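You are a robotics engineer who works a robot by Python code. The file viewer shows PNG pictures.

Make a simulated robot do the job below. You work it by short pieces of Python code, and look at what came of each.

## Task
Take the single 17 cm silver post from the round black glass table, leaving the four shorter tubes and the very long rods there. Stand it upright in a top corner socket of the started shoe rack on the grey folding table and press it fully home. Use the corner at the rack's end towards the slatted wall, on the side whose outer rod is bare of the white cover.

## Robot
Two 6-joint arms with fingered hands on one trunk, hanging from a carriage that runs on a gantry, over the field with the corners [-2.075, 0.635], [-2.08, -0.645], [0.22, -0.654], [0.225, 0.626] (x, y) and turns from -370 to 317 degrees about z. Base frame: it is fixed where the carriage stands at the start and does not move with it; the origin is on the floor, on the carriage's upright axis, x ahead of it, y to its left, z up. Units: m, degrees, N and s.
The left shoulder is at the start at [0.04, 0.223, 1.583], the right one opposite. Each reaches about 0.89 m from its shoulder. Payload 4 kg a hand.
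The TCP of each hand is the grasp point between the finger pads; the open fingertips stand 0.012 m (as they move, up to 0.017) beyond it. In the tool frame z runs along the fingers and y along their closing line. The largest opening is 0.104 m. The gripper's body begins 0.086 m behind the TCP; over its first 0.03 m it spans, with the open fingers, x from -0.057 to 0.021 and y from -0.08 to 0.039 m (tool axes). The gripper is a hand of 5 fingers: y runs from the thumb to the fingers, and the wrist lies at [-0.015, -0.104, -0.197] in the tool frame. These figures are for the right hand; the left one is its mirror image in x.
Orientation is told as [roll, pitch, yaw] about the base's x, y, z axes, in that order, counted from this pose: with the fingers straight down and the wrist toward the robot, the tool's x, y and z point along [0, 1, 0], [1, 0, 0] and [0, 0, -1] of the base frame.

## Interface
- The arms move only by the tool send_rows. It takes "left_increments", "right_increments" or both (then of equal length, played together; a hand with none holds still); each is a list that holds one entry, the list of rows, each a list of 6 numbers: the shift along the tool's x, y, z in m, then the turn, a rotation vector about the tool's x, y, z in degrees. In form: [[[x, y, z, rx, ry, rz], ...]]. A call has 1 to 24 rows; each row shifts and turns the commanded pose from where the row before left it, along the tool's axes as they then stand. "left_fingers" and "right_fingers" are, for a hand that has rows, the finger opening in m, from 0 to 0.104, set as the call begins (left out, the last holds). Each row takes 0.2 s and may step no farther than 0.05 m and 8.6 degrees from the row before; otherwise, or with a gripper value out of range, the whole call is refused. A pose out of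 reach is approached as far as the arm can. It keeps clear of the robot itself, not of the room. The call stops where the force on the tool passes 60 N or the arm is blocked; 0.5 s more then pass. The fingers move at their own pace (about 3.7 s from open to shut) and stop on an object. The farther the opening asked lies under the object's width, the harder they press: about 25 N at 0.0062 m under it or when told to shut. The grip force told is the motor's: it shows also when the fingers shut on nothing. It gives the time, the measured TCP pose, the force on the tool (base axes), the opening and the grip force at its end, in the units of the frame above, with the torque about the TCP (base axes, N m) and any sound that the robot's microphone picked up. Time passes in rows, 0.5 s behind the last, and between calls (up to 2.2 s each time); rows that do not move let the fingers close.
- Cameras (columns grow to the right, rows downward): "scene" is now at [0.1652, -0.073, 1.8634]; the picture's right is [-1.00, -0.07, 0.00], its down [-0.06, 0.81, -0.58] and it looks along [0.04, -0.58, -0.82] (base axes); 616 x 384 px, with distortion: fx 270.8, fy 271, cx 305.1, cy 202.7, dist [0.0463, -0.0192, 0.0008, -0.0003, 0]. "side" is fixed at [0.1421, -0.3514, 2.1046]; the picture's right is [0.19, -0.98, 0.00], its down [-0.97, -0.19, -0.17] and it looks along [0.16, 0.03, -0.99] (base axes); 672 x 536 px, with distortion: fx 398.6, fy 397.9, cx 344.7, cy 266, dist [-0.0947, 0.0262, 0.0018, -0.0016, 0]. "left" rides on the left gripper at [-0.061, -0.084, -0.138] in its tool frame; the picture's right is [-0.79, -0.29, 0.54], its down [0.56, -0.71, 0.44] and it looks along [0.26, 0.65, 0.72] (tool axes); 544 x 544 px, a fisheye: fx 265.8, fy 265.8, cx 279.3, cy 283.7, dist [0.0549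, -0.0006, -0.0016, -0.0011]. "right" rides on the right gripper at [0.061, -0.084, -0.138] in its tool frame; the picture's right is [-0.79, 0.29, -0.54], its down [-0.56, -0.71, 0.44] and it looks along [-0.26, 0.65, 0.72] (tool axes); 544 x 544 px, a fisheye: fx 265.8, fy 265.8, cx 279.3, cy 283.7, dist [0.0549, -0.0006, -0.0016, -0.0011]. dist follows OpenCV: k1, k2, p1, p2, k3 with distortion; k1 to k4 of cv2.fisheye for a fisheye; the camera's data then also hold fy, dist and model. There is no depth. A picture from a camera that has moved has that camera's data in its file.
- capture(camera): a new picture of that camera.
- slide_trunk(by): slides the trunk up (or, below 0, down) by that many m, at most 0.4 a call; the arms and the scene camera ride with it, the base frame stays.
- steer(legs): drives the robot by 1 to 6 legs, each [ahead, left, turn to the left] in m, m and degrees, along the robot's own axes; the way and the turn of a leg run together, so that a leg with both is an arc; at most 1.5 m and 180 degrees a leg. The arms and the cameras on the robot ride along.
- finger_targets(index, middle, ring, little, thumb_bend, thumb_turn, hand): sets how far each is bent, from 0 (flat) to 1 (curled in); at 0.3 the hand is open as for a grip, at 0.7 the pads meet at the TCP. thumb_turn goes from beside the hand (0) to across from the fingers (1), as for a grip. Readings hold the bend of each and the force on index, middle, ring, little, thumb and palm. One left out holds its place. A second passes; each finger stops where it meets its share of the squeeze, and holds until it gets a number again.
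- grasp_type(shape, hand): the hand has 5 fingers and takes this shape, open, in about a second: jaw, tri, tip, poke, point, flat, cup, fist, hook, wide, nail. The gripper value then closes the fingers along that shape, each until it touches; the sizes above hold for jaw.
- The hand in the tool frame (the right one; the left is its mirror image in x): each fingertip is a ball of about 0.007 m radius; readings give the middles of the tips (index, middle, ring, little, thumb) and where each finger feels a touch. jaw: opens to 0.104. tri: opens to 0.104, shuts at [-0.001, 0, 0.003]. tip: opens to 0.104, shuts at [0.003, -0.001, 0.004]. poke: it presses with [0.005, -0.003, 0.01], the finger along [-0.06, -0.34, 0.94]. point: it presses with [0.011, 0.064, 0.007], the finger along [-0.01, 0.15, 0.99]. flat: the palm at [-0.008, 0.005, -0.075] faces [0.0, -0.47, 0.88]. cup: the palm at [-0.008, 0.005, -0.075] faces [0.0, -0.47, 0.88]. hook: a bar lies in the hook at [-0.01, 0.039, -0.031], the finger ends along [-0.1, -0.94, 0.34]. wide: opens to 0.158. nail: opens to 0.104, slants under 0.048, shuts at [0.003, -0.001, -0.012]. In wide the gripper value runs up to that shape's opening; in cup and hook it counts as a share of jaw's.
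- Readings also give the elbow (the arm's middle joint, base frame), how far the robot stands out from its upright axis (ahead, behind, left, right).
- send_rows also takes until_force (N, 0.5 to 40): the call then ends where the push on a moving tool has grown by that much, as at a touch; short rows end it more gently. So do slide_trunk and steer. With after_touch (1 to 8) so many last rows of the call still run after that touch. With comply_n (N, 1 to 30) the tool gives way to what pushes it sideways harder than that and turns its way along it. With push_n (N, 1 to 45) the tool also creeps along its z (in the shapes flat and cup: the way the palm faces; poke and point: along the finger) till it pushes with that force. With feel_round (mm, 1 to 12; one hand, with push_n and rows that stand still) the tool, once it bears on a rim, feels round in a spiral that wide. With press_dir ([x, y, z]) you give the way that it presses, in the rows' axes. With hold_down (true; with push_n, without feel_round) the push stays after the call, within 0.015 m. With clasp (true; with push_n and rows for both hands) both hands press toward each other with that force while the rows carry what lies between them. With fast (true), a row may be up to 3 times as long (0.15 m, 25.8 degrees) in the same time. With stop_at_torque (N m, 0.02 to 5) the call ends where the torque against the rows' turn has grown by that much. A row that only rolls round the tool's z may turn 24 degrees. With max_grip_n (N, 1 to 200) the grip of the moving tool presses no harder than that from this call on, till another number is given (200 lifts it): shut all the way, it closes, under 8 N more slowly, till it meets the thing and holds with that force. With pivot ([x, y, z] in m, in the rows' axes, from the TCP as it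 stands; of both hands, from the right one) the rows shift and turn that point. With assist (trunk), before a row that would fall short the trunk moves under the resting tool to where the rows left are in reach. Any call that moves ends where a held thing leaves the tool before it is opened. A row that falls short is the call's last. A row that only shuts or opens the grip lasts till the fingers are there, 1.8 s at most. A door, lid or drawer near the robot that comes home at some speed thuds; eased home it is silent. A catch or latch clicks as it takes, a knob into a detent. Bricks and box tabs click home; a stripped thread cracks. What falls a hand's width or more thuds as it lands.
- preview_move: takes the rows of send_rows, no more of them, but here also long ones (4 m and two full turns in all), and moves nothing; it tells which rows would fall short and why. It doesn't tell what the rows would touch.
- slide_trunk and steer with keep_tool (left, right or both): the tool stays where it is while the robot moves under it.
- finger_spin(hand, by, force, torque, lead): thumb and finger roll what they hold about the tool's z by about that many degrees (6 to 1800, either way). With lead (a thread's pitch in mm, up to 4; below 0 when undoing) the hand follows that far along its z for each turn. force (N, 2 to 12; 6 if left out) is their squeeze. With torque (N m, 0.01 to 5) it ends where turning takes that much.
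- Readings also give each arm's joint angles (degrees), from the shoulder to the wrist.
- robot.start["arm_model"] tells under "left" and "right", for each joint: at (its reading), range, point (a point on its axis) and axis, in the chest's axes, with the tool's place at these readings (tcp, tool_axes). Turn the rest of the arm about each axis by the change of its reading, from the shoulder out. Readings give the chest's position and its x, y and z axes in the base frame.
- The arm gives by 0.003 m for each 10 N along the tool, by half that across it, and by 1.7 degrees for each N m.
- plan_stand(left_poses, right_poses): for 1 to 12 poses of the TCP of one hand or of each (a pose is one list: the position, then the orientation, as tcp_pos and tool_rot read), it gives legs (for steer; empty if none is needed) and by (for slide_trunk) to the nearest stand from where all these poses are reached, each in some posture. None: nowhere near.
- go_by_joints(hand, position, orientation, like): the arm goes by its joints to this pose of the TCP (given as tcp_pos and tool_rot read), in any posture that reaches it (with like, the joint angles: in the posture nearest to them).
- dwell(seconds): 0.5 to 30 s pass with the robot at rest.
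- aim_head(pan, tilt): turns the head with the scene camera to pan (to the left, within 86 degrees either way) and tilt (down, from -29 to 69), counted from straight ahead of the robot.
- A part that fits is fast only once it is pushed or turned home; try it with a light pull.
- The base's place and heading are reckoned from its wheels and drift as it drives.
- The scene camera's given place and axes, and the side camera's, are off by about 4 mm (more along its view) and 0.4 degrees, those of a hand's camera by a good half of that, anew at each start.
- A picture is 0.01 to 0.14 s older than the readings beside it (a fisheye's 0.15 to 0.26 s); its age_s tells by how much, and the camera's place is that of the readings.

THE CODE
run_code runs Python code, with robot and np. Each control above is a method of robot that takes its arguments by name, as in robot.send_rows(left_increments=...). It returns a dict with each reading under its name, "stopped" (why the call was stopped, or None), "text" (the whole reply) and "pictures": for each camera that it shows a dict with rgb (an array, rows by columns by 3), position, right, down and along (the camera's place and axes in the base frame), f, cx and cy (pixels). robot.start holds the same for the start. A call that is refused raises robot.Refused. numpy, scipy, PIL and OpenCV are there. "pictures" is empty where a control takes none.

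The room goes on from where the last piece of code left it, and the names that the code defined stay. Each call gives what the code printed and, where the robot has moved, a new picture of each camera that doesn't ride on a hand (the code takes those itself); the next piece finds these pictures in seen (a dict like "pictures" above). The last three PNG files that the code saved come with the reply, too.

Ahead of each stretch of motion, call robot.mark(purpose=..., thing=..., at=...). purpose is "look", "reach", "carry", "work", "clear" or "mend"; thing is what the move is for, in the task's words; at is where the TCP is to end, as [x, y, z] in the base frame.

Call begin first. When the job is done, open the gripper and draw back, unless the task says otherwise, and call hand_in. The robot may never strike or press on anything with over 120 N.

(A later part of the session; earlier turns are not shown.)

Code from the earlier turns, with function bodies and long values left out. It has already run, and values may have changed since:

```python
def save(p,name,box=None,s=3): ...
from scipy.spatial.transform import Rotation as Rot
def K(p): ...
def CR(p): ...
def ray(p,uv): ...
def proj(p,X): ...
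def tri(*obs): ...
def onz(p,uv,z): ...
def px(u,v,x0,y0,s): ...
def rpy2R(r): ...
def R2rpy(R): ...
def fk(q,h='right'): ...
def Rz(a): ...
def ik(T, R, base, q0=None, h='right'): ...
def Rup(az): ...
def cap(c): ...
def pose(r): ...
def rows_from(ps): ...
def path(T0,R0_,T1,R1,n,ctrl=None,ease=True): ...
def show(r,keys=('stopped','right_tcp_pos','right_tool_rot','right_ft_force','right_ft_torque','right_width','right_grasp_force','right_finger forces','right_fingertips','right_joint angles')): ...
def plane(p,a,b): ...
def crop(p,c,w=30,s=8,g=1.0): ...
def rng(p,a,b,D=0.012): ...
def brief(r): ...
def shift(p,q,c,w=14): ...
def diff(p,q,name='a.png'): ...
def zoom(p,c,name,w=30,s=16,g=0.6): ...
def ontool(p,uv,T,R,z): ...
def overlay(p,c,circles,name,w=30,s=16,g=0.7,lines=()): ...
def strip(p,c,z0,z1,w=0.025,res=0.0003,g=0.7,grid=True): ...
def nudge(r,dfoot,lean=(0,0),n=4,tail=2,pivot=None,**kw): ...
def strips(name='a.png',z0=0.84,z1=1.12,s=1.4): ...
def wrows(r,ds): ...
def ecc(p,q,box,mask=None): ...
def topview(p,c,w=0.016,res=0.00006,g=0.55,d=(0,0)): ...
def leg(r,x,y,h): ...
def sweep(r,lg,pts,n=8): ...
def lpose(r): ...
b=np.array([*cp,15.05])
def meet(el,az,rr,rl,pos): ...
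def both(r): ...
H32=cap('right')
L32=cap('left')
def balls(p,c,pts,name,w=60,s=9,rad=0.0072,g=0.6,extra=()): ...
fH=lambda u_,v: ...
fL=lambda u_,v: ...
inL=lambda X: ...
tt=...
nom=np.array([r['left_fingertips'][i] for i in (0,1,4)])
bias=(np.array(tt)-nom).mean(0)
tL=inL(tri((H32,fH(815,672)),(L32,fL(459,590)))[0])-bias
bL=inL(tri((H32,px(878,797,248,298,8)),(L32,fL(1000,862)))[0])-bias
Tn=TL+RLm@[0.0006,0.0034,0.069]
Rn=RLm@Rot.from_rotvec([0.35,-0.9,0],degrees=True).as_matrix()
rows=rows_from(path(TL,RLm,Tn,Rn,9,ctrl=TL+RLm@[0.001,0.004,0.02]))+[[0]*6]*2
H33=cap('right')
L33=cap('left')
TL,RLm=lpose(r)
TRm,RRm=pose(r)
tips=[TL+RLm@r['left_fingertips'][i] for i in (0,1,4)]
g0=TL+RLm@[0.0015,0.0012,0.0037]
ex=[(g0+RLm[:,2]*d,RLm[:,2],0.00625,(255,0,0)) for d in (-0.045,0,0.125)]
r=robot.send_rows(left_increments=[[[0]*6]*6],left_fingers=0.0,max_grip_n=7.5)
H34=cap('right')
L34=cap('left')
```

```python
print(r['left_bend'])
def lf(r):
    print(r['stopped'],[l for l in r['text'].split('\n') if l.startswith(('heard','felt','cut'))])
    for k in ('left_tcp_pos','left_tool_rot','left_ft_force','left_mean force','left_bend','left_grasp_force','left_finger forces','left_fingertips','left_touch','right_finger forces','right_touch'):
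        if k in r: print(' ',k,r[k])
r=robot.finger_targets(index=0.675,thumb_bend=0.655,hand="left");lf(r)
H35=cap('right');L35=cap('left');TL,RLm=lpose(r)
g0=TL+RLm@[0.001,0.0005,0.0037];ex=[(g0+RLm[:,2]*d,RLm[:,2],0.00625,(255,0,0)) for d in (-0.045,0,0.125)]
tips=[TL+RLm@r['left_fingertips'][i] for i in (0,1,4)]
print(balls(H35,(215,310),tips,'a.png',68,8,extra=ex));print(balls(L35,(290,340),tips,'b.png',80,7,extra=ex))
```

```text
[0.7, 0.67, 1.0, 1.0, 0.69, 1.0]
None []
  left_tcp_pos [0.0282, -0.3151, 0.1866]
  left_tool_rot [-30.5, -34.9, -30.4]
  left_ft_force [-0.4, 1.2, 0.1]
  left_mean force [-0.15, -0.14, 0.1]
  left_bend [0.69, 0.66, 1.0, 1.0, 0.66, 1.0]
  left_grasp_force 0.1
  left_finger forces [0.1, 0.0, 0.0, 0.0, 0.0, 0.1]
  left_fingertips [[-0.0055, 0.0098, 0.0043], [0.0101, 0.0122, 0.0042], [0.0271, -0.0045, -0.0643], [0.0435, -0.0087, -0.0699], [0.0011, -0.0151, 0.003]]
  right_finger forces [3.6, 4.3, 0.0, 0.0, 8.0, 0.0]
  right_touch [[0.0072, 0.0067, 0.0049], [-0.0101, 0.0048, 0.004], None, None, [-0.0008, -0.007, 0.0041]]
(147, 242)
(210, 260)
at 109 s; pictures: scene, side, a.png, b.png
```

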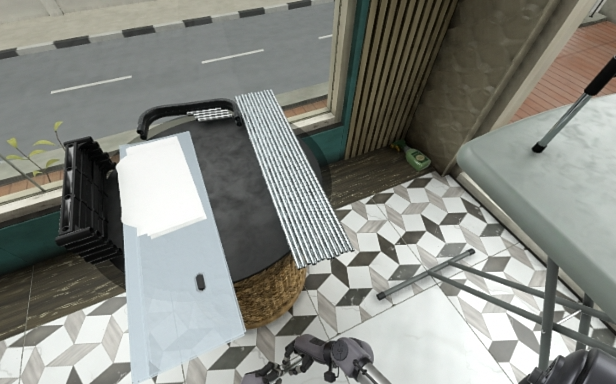

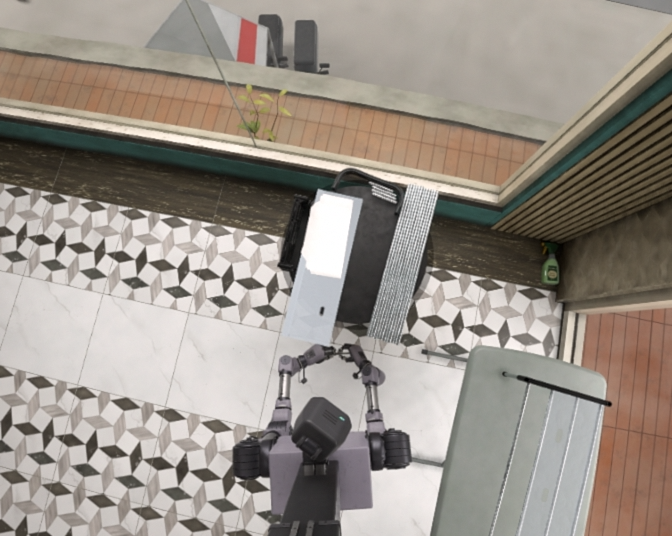

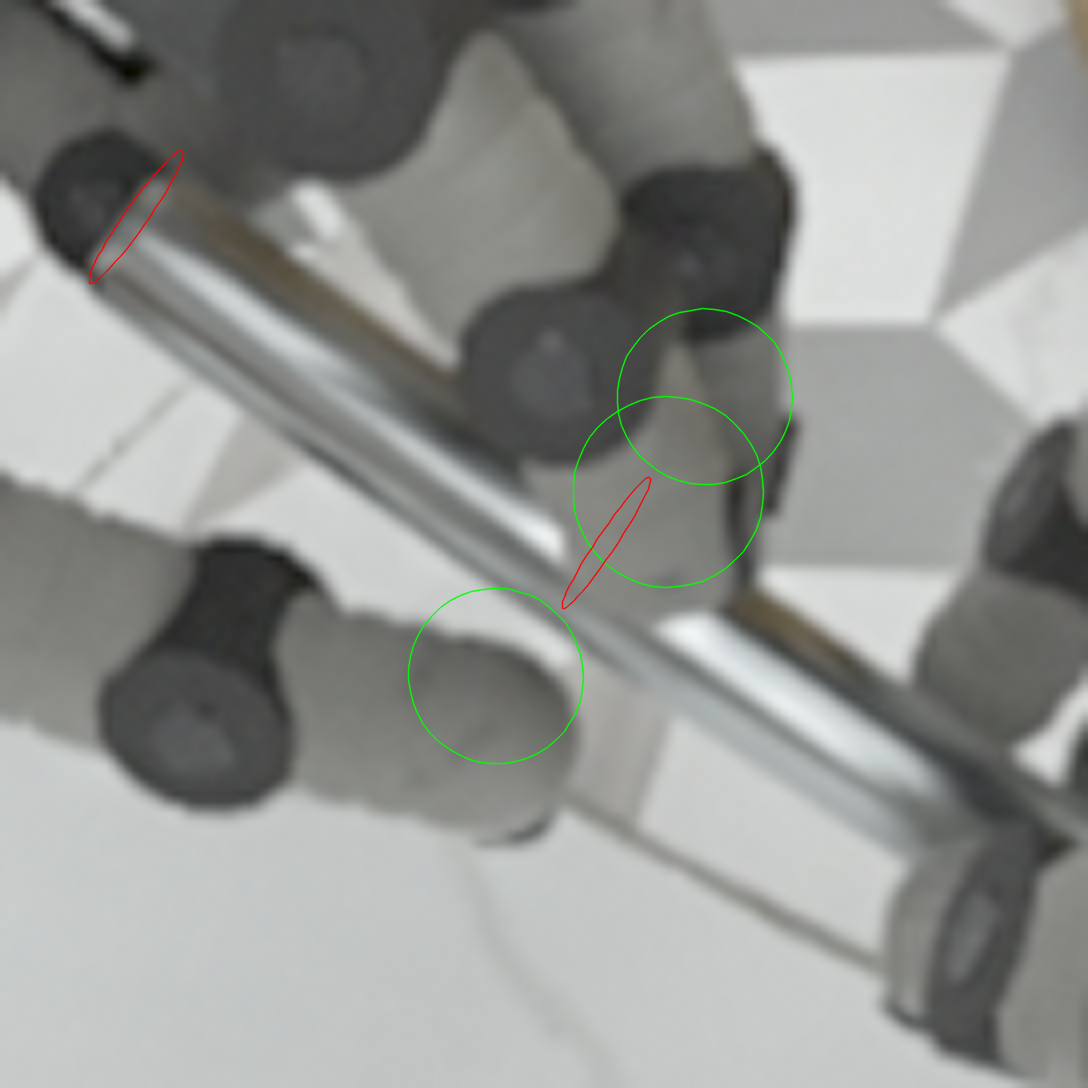

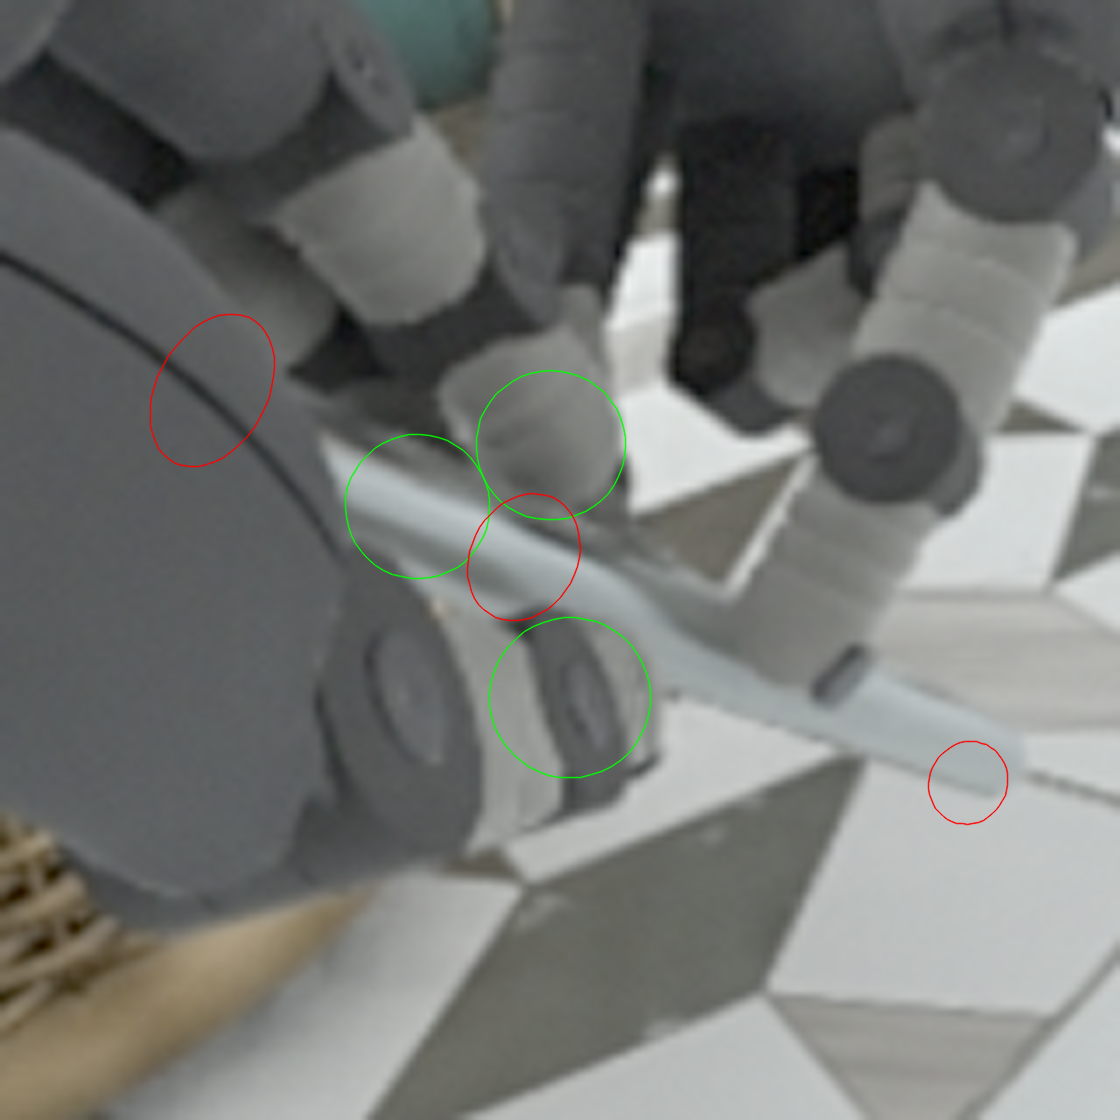

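```python
r=robot.finger_targets(index=0.657,hand="left");lf(r)
r=robot.send_rows(left_increments=[[[0.0007,-0.0003,0,0,-0.9,0]]*3],max_grip_n=14);lf(r)
r=robot.finger_targets(thumb_bend=0.76,hand="left");lf(r)
H36=cap('right');L36=cap('left');TL,RLm=lpose(r)
g0=TL+RLm@[0.002,0.0018,0.0037];ex=[(g0+RLm[:,2]*d,RLm[:,2],0.00625,(255,0,0)) for d in (-0.045,0,0.125)]
tips=[TL+RLm@r['left_fingertips'][i] for i in (0,1,4)]
print(balls(H36,(215,310),tips,'a.png',68,8,extra=ex));print(balls(L36,(290,340),tips,'b.png',80,7,extra=ex))
```

```text
None []
  left_tcp_pos [0.0282, -0.3151, 0.1866]
  left_tool_rot [-30.5, -34.9, -30.4]
  left_ft_force [-0.1, 0.1, 0.3]
  left_mean force [0.31, 0.01, 0.26]
  left_bend [0.65, 0.66, 1.0, 1.0, 0.66, 1.0]
  left_grasp_force 0.1
  left_finger forces [0.0, 0.1, 0.0, 0.1, 0.0, 0.0]
  left_fingertips [[-0.0074, 0.0135, 0.0043], [0.0103, 0.0113, 0.0052], [0.0271, -0.0045, -0.0643], [0.0435, -0.0087, -0.0699], [0.0011, -0.0151, 0.003]]
  right_finger forces [3.5, 4.5, 0.1, 0.1, 7.9, 0.0]
  right_touch [[0.0072, 0.0049, 0.0049], [-0.0096, 0.0048, 0.0045], None, None, [-0.0011, -0.007, 0.0051]]
None []
  left_tcp_pos [0.0278, -0.3132, 0.1852]
  left_tool_rot [-33.0, -35.2, -30.7]
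  left_ft_force [-0.6, 0.4, 0.2]
  left_bend [0.65, 0.67, 1.0, 1.0, 0.66, 1.0]
  left_grasp_force 0.2
  left_finger forces [0.1, 0.0, 0.0, 0.0, 0.1, 0.0]
  left_fingertips [[-0.0074, 0.0135, 0.0043], [0.0107, 0.0111, 0.0049], [0.0271, -0.0045, -0.0643], [0.0435, -0.0087, -0.0699], [0.0011, -0.0151, 0.003]]
  right_finger forces [3.7, 4.3, 0.0, 0.0, 7.9, 0.0]
  right_touch [[0.0072, 0.005, 0.0054], [-0.0103, 0.0049, 0.0045], None, None, [-0.0012, -0.0068, 0.0053]]
None []
  left_tcp_pos [0.0254, -0.3127, 0.1843]
  left_tool_rot [-32.9, -34.8, -30.9]
  left_ft_force [-2.5, 1.7, -0.7]
  left_mean force [-1.28, 1.27, 0.07]
  left_bend [0.61, 0.63, 1.0, 1.0, 0.73, 1.0]
  left_grasp_force 11.2
  left_finger forces [8.0, 3.0, 0.1, 0.0, 12.4, 0.1]
  left_fingertips [[-0.0075, 0.016, 0.0058], [0.0094, 0.0136, 0.0052], [0.0271, -0.0045, -0.0643], [0.0435, -0.0087, -0.0699], [-0.0035, -0.0024, -0.0001]]
  left_touch [[-0.0041, 0.0131, 0.0043], [0.0056, 0.0106, 0.006], None, None, [-0.001, 0.0018, 0.0016]]
  right_finger forces [3.3, 0.1, 0.0, 0.0, 1.0, 0.0]
  right_touch [[0.007, 0.0044, 0.0075], None, None, None, [0.0018, -0.0002, 0.0076]]
(147, 242)
(210, 260)
at 112 s; pictures: scene, side, a.png, b.png
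```

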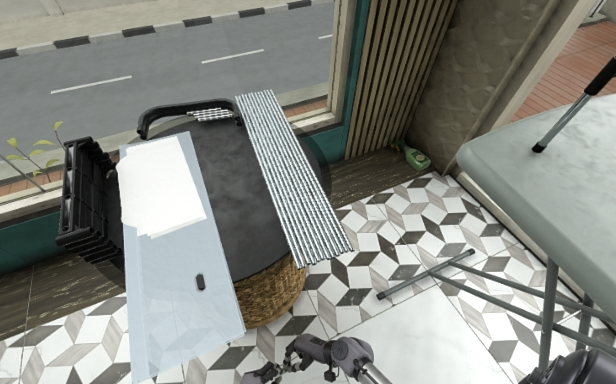

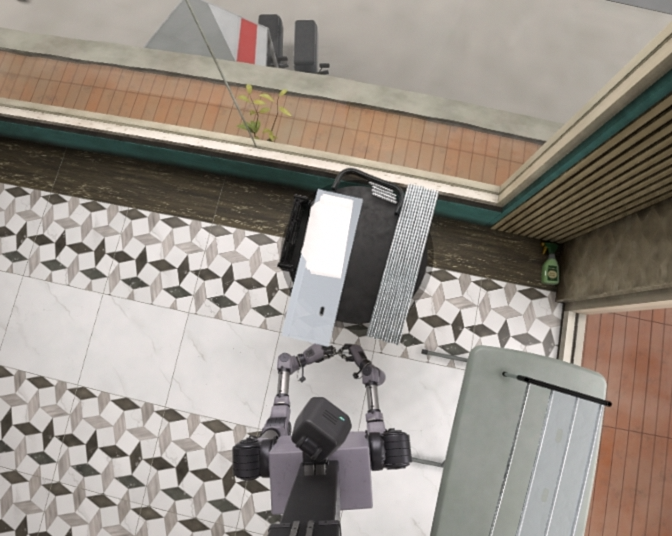

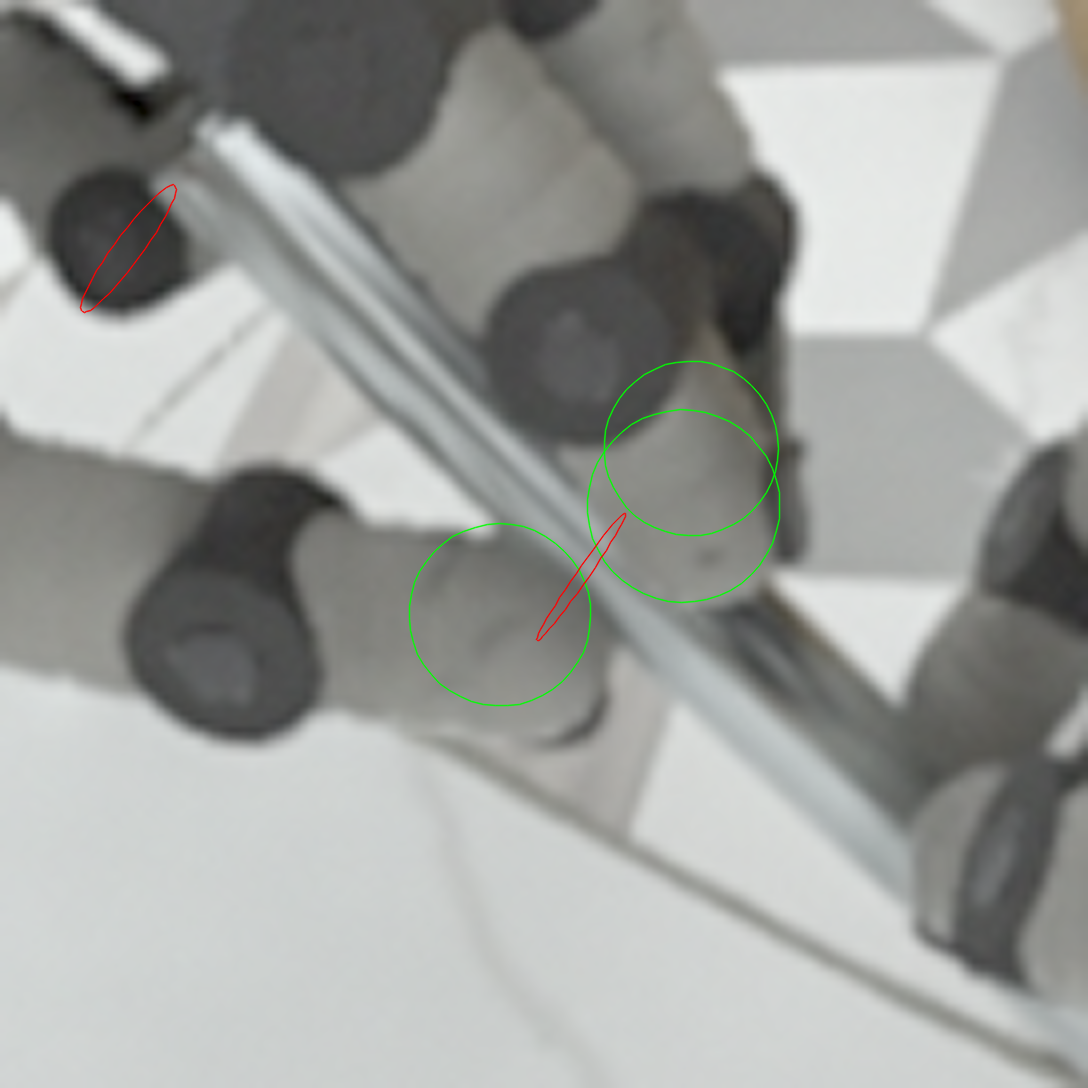

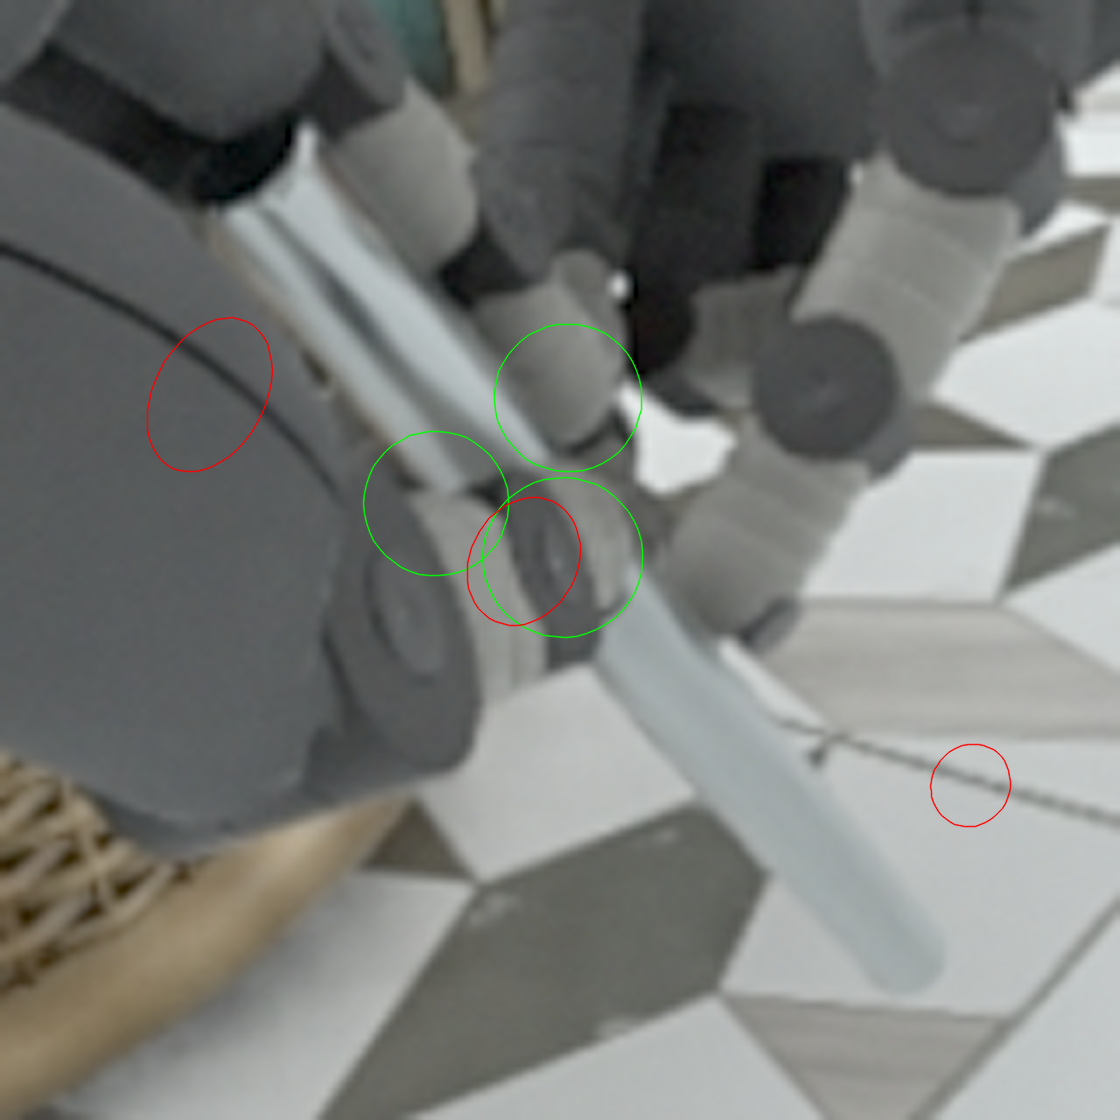

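```python
r=robot.send_rows(right_increments=[[[0,0,-0.002,0,0,0],[0,0,-0.004,0,0,0],[0,0,-0.008,0,0,0],[0,0,-0.012,0,0,0],[0,0,-0.012,0,0,0],[0,0,-0.008,0,0,0],[0]*6,[0]*6]]);lf(r)
H37=cap('right');L37=cap('left');TL,RLm=lpose(r);TRm,RRm=pose(r)
save(H37,'a.png',(60,230,380,520),4);save(L37,'b.png',(210,250,370,430),6)
```

```text
stopped in row 5 (right hand): the held thing left the tool; the commanded pose is now the measured one []
  left_tcp_pos [0.028, -0.3133, 0.1842]
  left_tool_rot [-33.5, -35.2, -30.4]
  left_ft_force [0.2, 0.3, -0.1]
  left_bend [0.6, 0.61, 1.0, 1.0, 0.72, 1.0]
  left_grasp_force 12.8
  left_finger forces [7.5, 8.2, 0.0, 0.0, 8.7, 0.0]
  left_fingertips [[-0.0068, 0.0184, 0.006], [0.0102, 0.0159, 0.0064], [0.0271, -0.0045, -0.0643], [0.0435, -0.0087, -0.0699], [-0.0027, 0.0014, 0.0008]]
  left_touch [[-0.0027, 0.0155, 0.006], [0.0065, 0.0144, 0.0057], None, None, [-0.0023, 0.0064, 0.0019]]
  right_finger forces [0.0, 0.0, 0.0, 0.0, 0.0, 0.0]
at 114 s; pictures: scene, side, a.png, b.png
```

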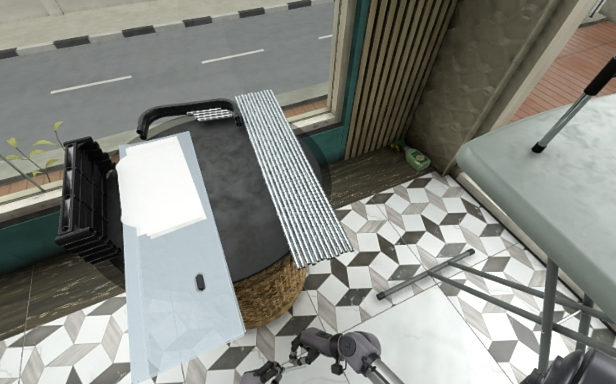

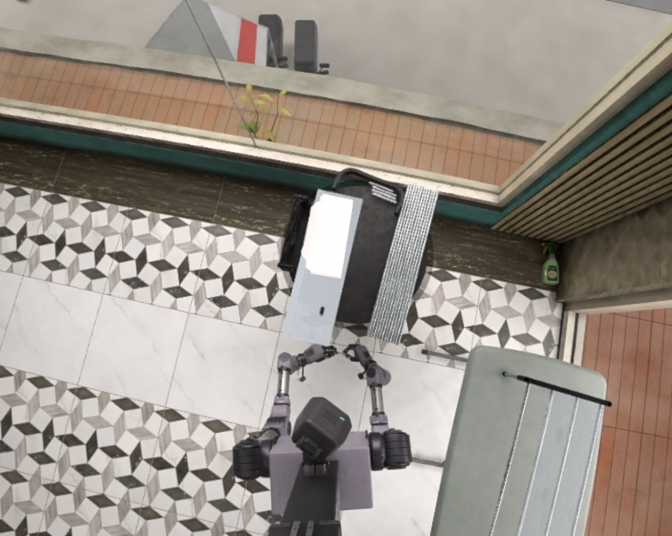

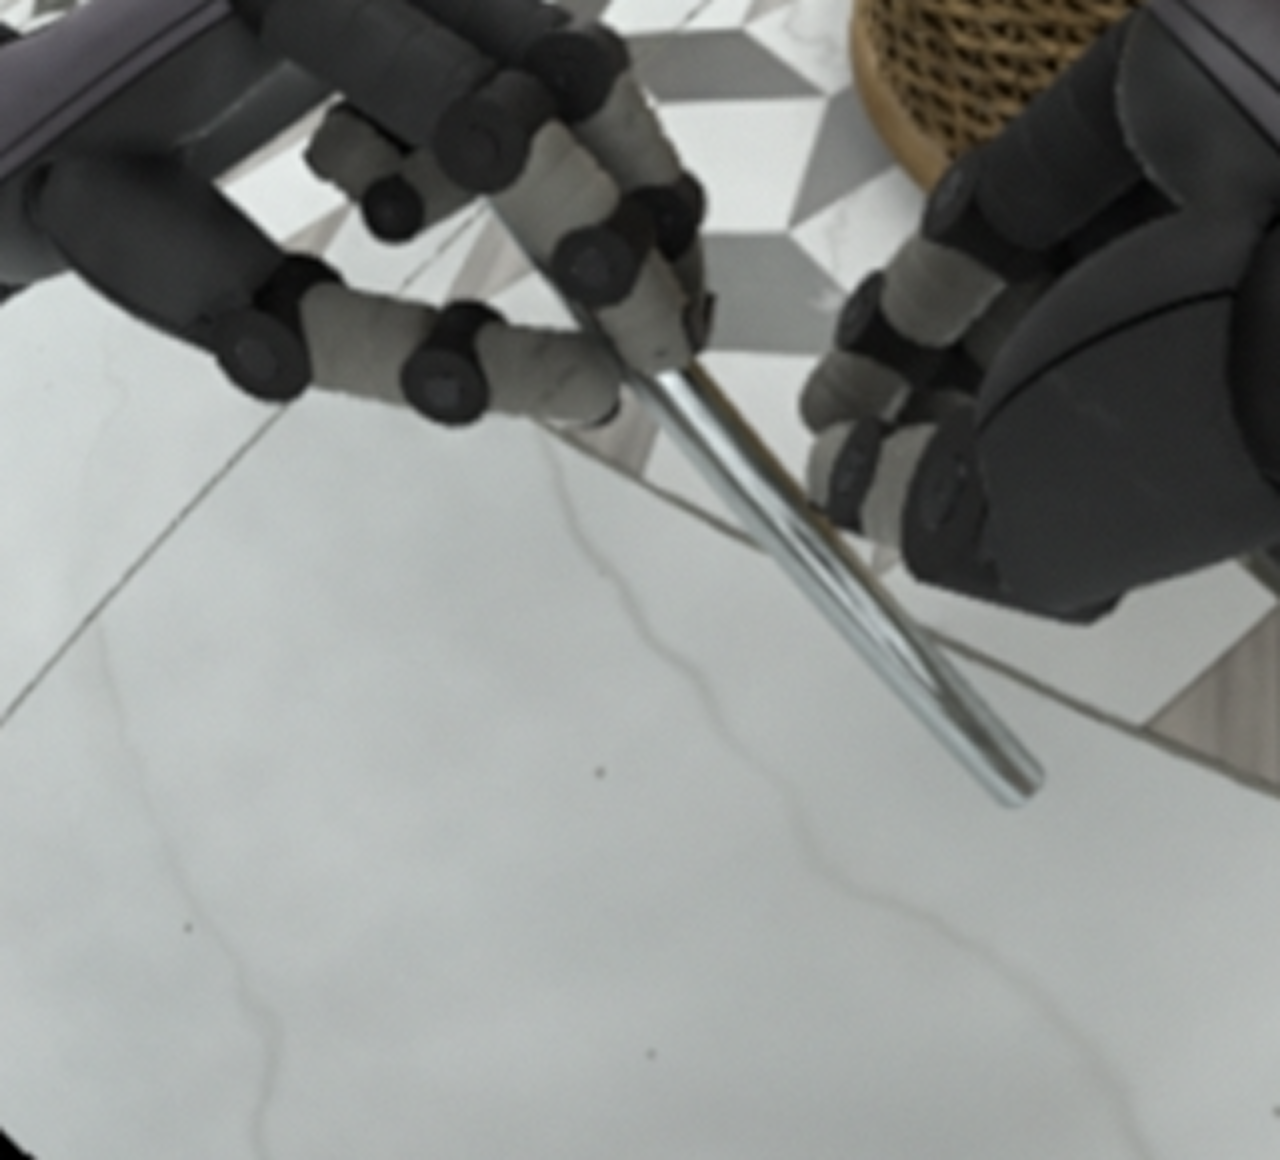

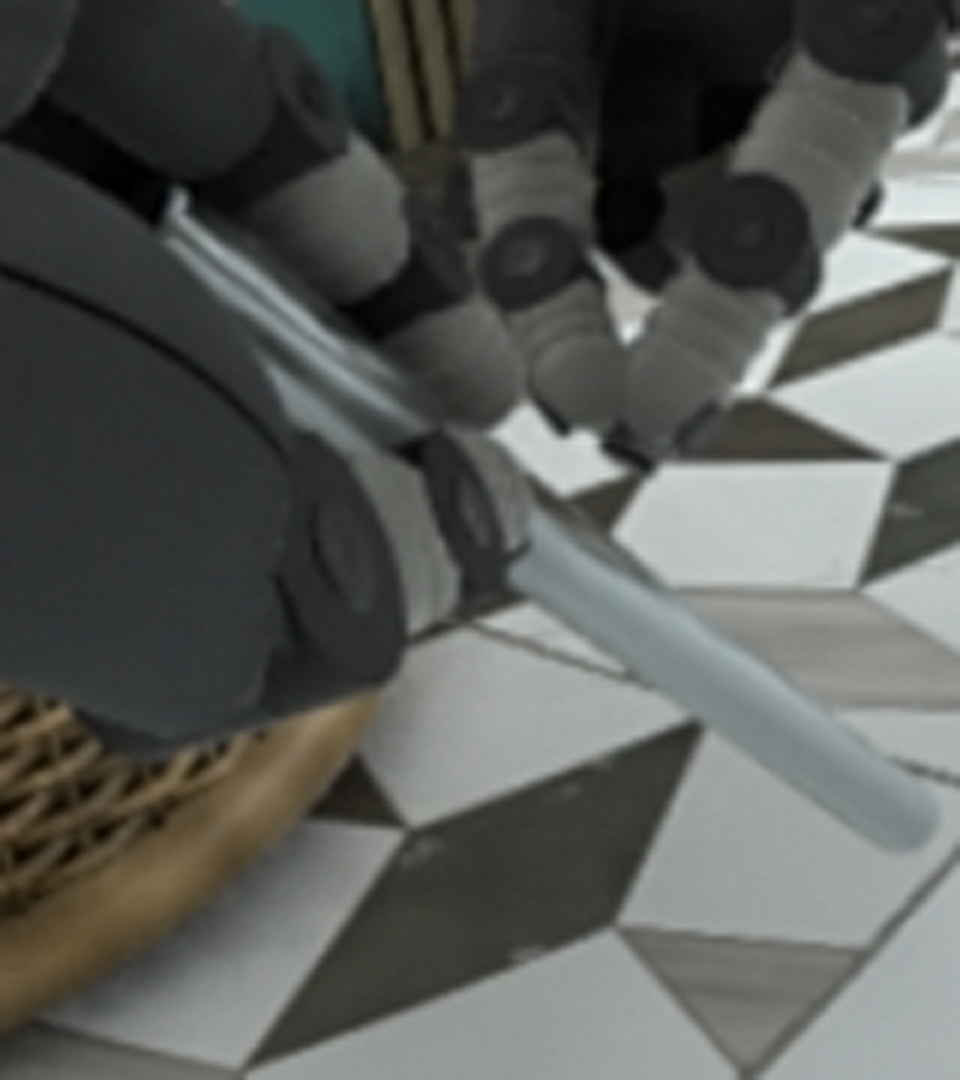

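```python
inL=lambda X:RLm.T@(X-TL)
fH=lambda u_,v:px(u_,v,60,230,4);fL=lambda u_,v:px(u_,v,210,250,6)
X,e=tri((H37,fH(1022,785)),(L37,fL(901,815)));fb=inL(X)-bias;print(fb,e)
o1,n1=plane(H37,fH(1022,785),fH(672,385));o2,n2=plane(L37,fL(901,815),fL(560,555))
d=RLm.T@np.cross(n1,n2);d/=np.linalg.norm(d);d*=np.sign(d[2]);print(d,np.degrees(np.arccos(n1@n2)),fb-d*(fb[2]-0.004)/d[2],fb-0.17*d)
r=robot.dwell(seconds=1);lf(r);L38=cap('left');print(shift(L37,L38,(355,382),12))
```

```text
[-0.0068 -0.0202  0.128 ] [np.float64(0.0031848722186762477), np.float64(0.0031848722186762005)]
[-0.0531 -0.2877  0.9563] 86.73242465858189 [0.     0.0171 0.004 ] [ 0.0022  0.0287 -0.0346]
None []
  left_tcp_pos [0.0275, -0.3138, 0.1844]
  left_tool_rot [-33.5, -35.2, -30.4]
  left_ft_force [-0.2, -0.7, -0.2]
  left_mean force [0.13, -0.16, 0.14]
  left_bend [0.59, 0.6, 1.0, 1.0, 0.72, 1.0]
  left_grasp_force 12.9
  left_finger forces [8.0, 8.5, 0.0, 0.0, 10.0, 0.1]
  left_fingertips [[-0.0065, 0.0196, 0.0057], [0.0096, 0.0173, 0.007], [0.0271, -0.0045, -0.0643], [0.0435, -0.0087, -0.0699], [-0.0033, 0.0019, 0.001]]
  left_touch [[-0.0037, 0.0159, 0.0047], [0.0057, 0.0149, 0.0066], None, None, [-0.0023, 0.0076, 0.0026]]
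  right_finger forces [0.0, 0.0, 0.0, 0.0, 0.1, 0.1]
[-2.5733 -3.0406]
at 115 s; pictures: scene, side
```

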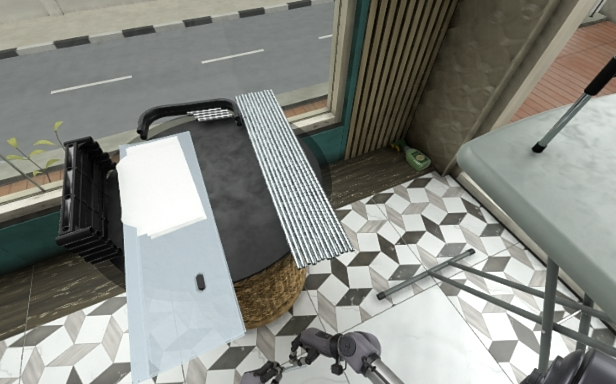

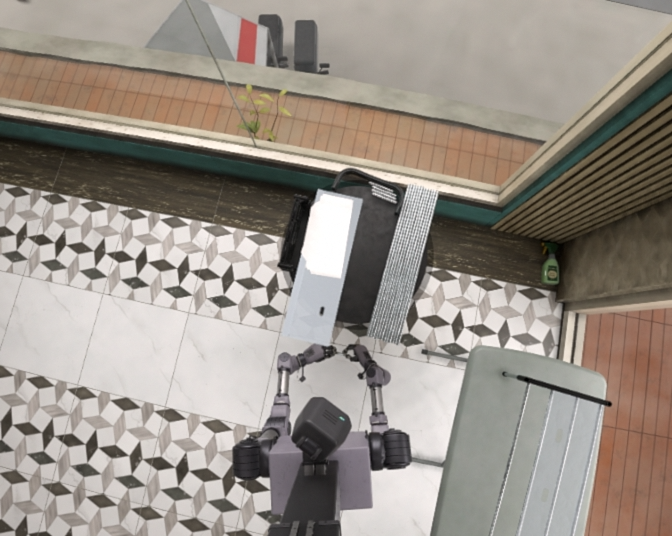

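```python
r=robot.dwell(seconds=1.5);lf(r);L39=cap('left');H39=cap('right');print(shift(L38,L39,(352,379),12))
save(H39,'a.png',(60,230,380,520),4);save(L39,'b.png',(210,250,370,430),6)
```

```text
None []
  left_tcp_pos [0.0276, -0.3139, 0.1844]
  left_tool_rot [-33.5, -35.2, -30.4]
  left_ft_force [-0.1, 0.4, -0.2]
  left_mean force [-0.21, 0.12, 0.13]
  left_bend [0.59, 0.6, 1.0, 1.0, 0.72, 1.0]
  left_grasp_force 13.4
  left_finger forces [7.8, 8.5, 0.0, 0.0, 10.0, 0.0]
  left_fingertips [[-0.0065, 0.0196, 0.0057], [0.0096, 0.0173, 0.007], [0.0271, -0.0045, -0.0643], [0.0435, -0.0087, -0.0699], [-0.0033, 0.0019, 0.001]]
  left_touch [[-0.004, 0.0159, 0.0053], [0.0056, 0.0152, 0.0054], None, None, [-0.0014, 0.0077, 0.0027]]
  right_finger forces [0.0, 0.0, 0.0, 0.1, 0.0, 0.0]
[-0.0961 -0.0135]
at 116 s; pictures: scene, side, a.png, b.png
```

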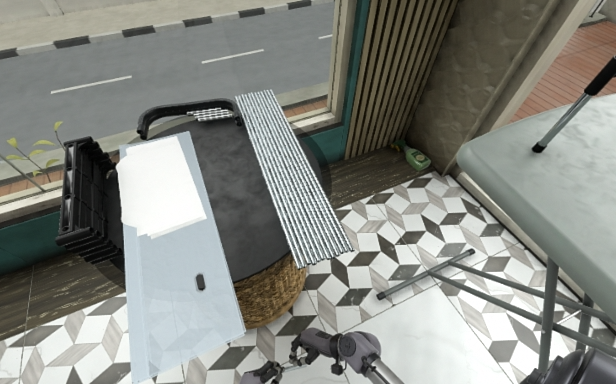

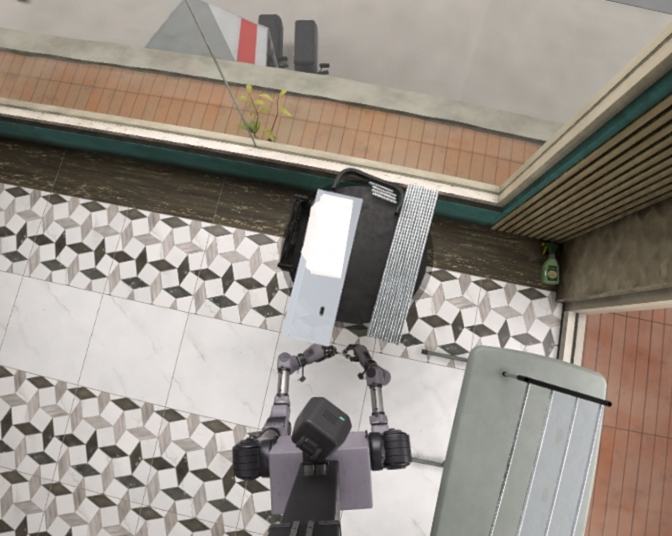

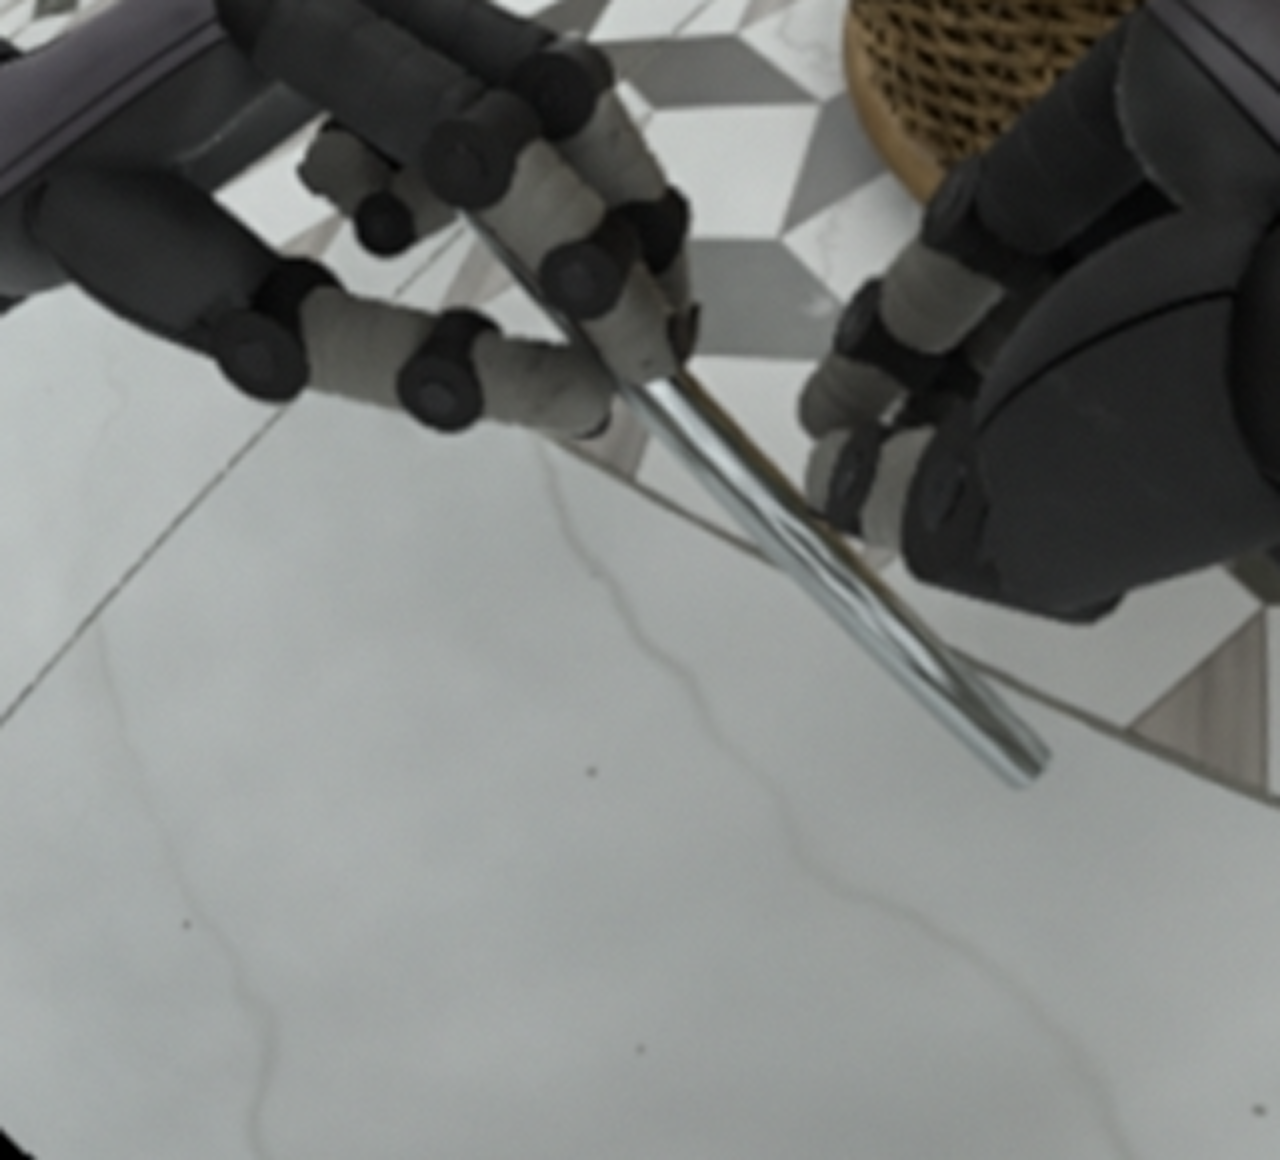

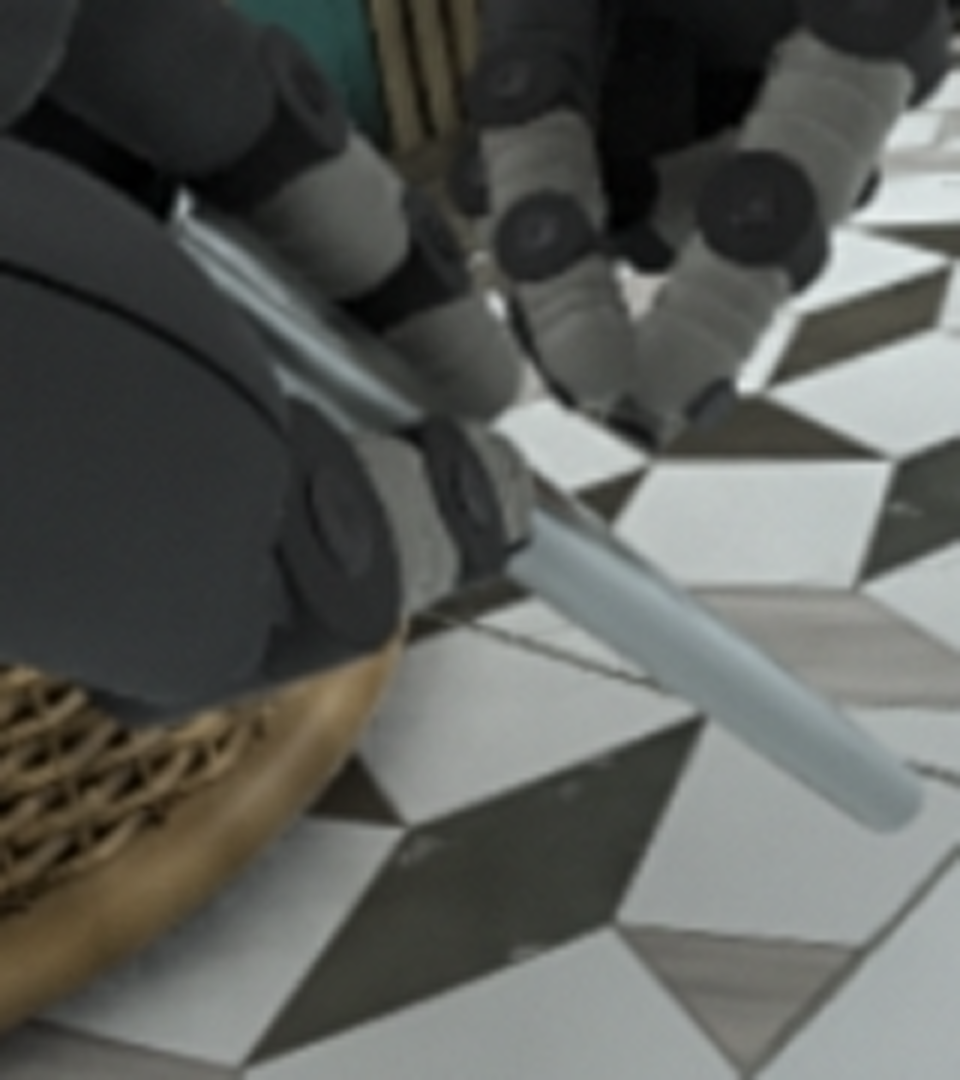

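```python
TL,RLm=lpose(r);TRm,RRm=pose(r)
X,e=tri((H39,fH(1029,766)),(L39,fL(885,796)));fb=inL(X)-bias;print(fb,e,X)
o1,n1=plane(H39,fH(1029,766),fH(660,390));o2,n2=plane(L39,fL(885,796),fL(560,548))
d=RLm.T@np.cross(n1,n2);d/=np.linalg.norm(d);d*=np.sign(d[2]);print(d,fb-d*(fb[2]-0.004)/d[2],fb-0.17*d,RLm@d)
def align(a,b):
    c=np.cross(a,b);return Rot.from_rotvec(c/np.linalg.norm(c)*np.arctan2(np.linalg.norm(c),a@b)).as_matrix()
for yw in (0,15,30):
    Rv=Rz(yw)@align(RLm@d,np.array([0,0,-1.]))@RLm
    foot=np.array([-0.06,-0.27,0.015]);Tv=foot-Rv@fb
    q,e,pts=ik(Tv,Rv,b,r['left_joint angles'],'left');print(yw,R2rpy(Rv),Tv,q.round(0),round(e,4))
```

```text
[-0.0069 -0.0163  0.1248] [np.float64(0.001904060511688695), np.float64(0.0019040605116886985)] [ 0.0284 -0.3997  0.0927]
[-0.0339 -0.2418  0.9697] [-0.0027  0.0138  0.004 ] [-0.0012  0.0248 -0.0401] [-0.0628 -0.6164 -0.7849]
0 [  1.9999 -13.9939 -45.8389] [-0.0682 -0.2579  0.1402] [-26. -11.   0.  91.  47. -51. -95.] 0.0
15 [  1.9999 -13.9939 -30.8389] [-0.071  -0.2604  0.1402] [-30. -15.   0.  93.  47. -38. -90.] 0.0
30 [  1.9999 -13.9939 -15.8389] [-0.0731 -0.2636  0.1402] [-34. -20.   0.  92.  46. -25. -85.] 0.0
at 116 s; pictures: none, as the robot has not moved
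```

```python
Rv=align(RLm@d,np.array([0,0,-1.]))@RLm
foot=np.array([-0.01,-0.21,0.015]);Tv=foot-Rv@fb
rows=rows_from(path(TL,RLm,Tv,Rv,12,ctrl=[0.0,-0.23,0.19]))
pv=robot.preview_move(left_increments=[rows+[[float(v) for v in d*0.045]+[0,0,0]]]);print(pv['text'])
assert pv['text'].startswith('every')
robot.mark(purpose="mend",thing="17 cm silver post",at=[float(Tv[0]),float(Tv[1]),0.10])
r=robot.send_rows(left_increments=[rows]);lf(r)
def lrows(r,ds):
    T,R=lpose(r);return [[float(v) for v in R.T@np.array(d_)]+[0,0,0] for d_ in ds]
L40=cap('left')
r=robot.send_rows(left_increments=[lrows(r,[[0,0,-0.002]]*12)],until_force=3);lf(r)
L41=cap('left');H41=cap('right');save(H41,'a.png',None,2);save(L41,'b.png',(210,250,370,430),6)
```

```text
every row is in reach
left fingertips at the last pose, as now bent (base frame): [[-0.009, -0.216, 0.095], [0.002, -0.203, 0.094], [-0.014, -0.165, 0.158], [-0.006, -0.151, 0.164], [-0.018, -0.201, 0.096]]
None []
  left_tcp_pos [-0.0188, -0.1956, 0.1412]
  left_tool_rot [1.7, -13.8, -45.7]
  left_ft_force [-0.5, 0.2, 0.4]
  left_bend [0.59, 0.6, 1.0, 1.0, 0.72, 1.0]
  left_grasp_force 13.1
  left_finger forces [7.8, 8.4, 0.1, 0.0, 10.0, 0.0]
  left_fingertips [[-0.0065, 0.0196, 0.0057], [0.0096, 0.0173, 0.007], [0.0271, -0.0045, -0.0643], [0.0435, -0.0087, -0.0699], [-0.0033, 0.0019, 0.001]]
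  left_touch [[-0.0042, 0.0158, 0.0056], [0.0052, 0.0151, 0.0061], None, None, [-0.0018, 0.0073, 0.0023]]
  right_finger forces [0.0, 0.0, 0.0, 0.1, 0.0, 0.0]
stopped in row 10 (left hand): the force on the tool changed by as much as was asked; the commanded pose now lies on the row's line, as far along as the tool got []
  left_tcp_pos [-0.0174, -0.1979, 0.1247]
  left_tool_rot [1.7, -13.8, -45.7]
  left_ft_force [-0.2, 0.0, -0.2]
  left_bend [0.59, 0.6, 1.0, 1.0, 0.71, 1.0]
  left_grasp_force 12.6
  left_finger forces [7.5, 8.5, 0.0, 0.1, 9.5, 0.0]
  left_fingertips [[-0.0065, 0.0196, 0.0057], [0.0096, 0.0173, 0.007], [0.0271, -0.0045, -0.0643], [0.0435, -0.0087, -0.0699], [-0.0033, 0.0019, 0.001]]
  left_touch [[-0.0039, 0.0163, 0.0048], [0.0055, 0.0152, 0.0064], None, None, [-0.002, 0.0071, 0.0015]]
  right_finger forces [0.1, 0.1, 0.0, 0.1, 0.0, 0.1]
at 122 s; pictures: scene, side, a.png, b.png
```

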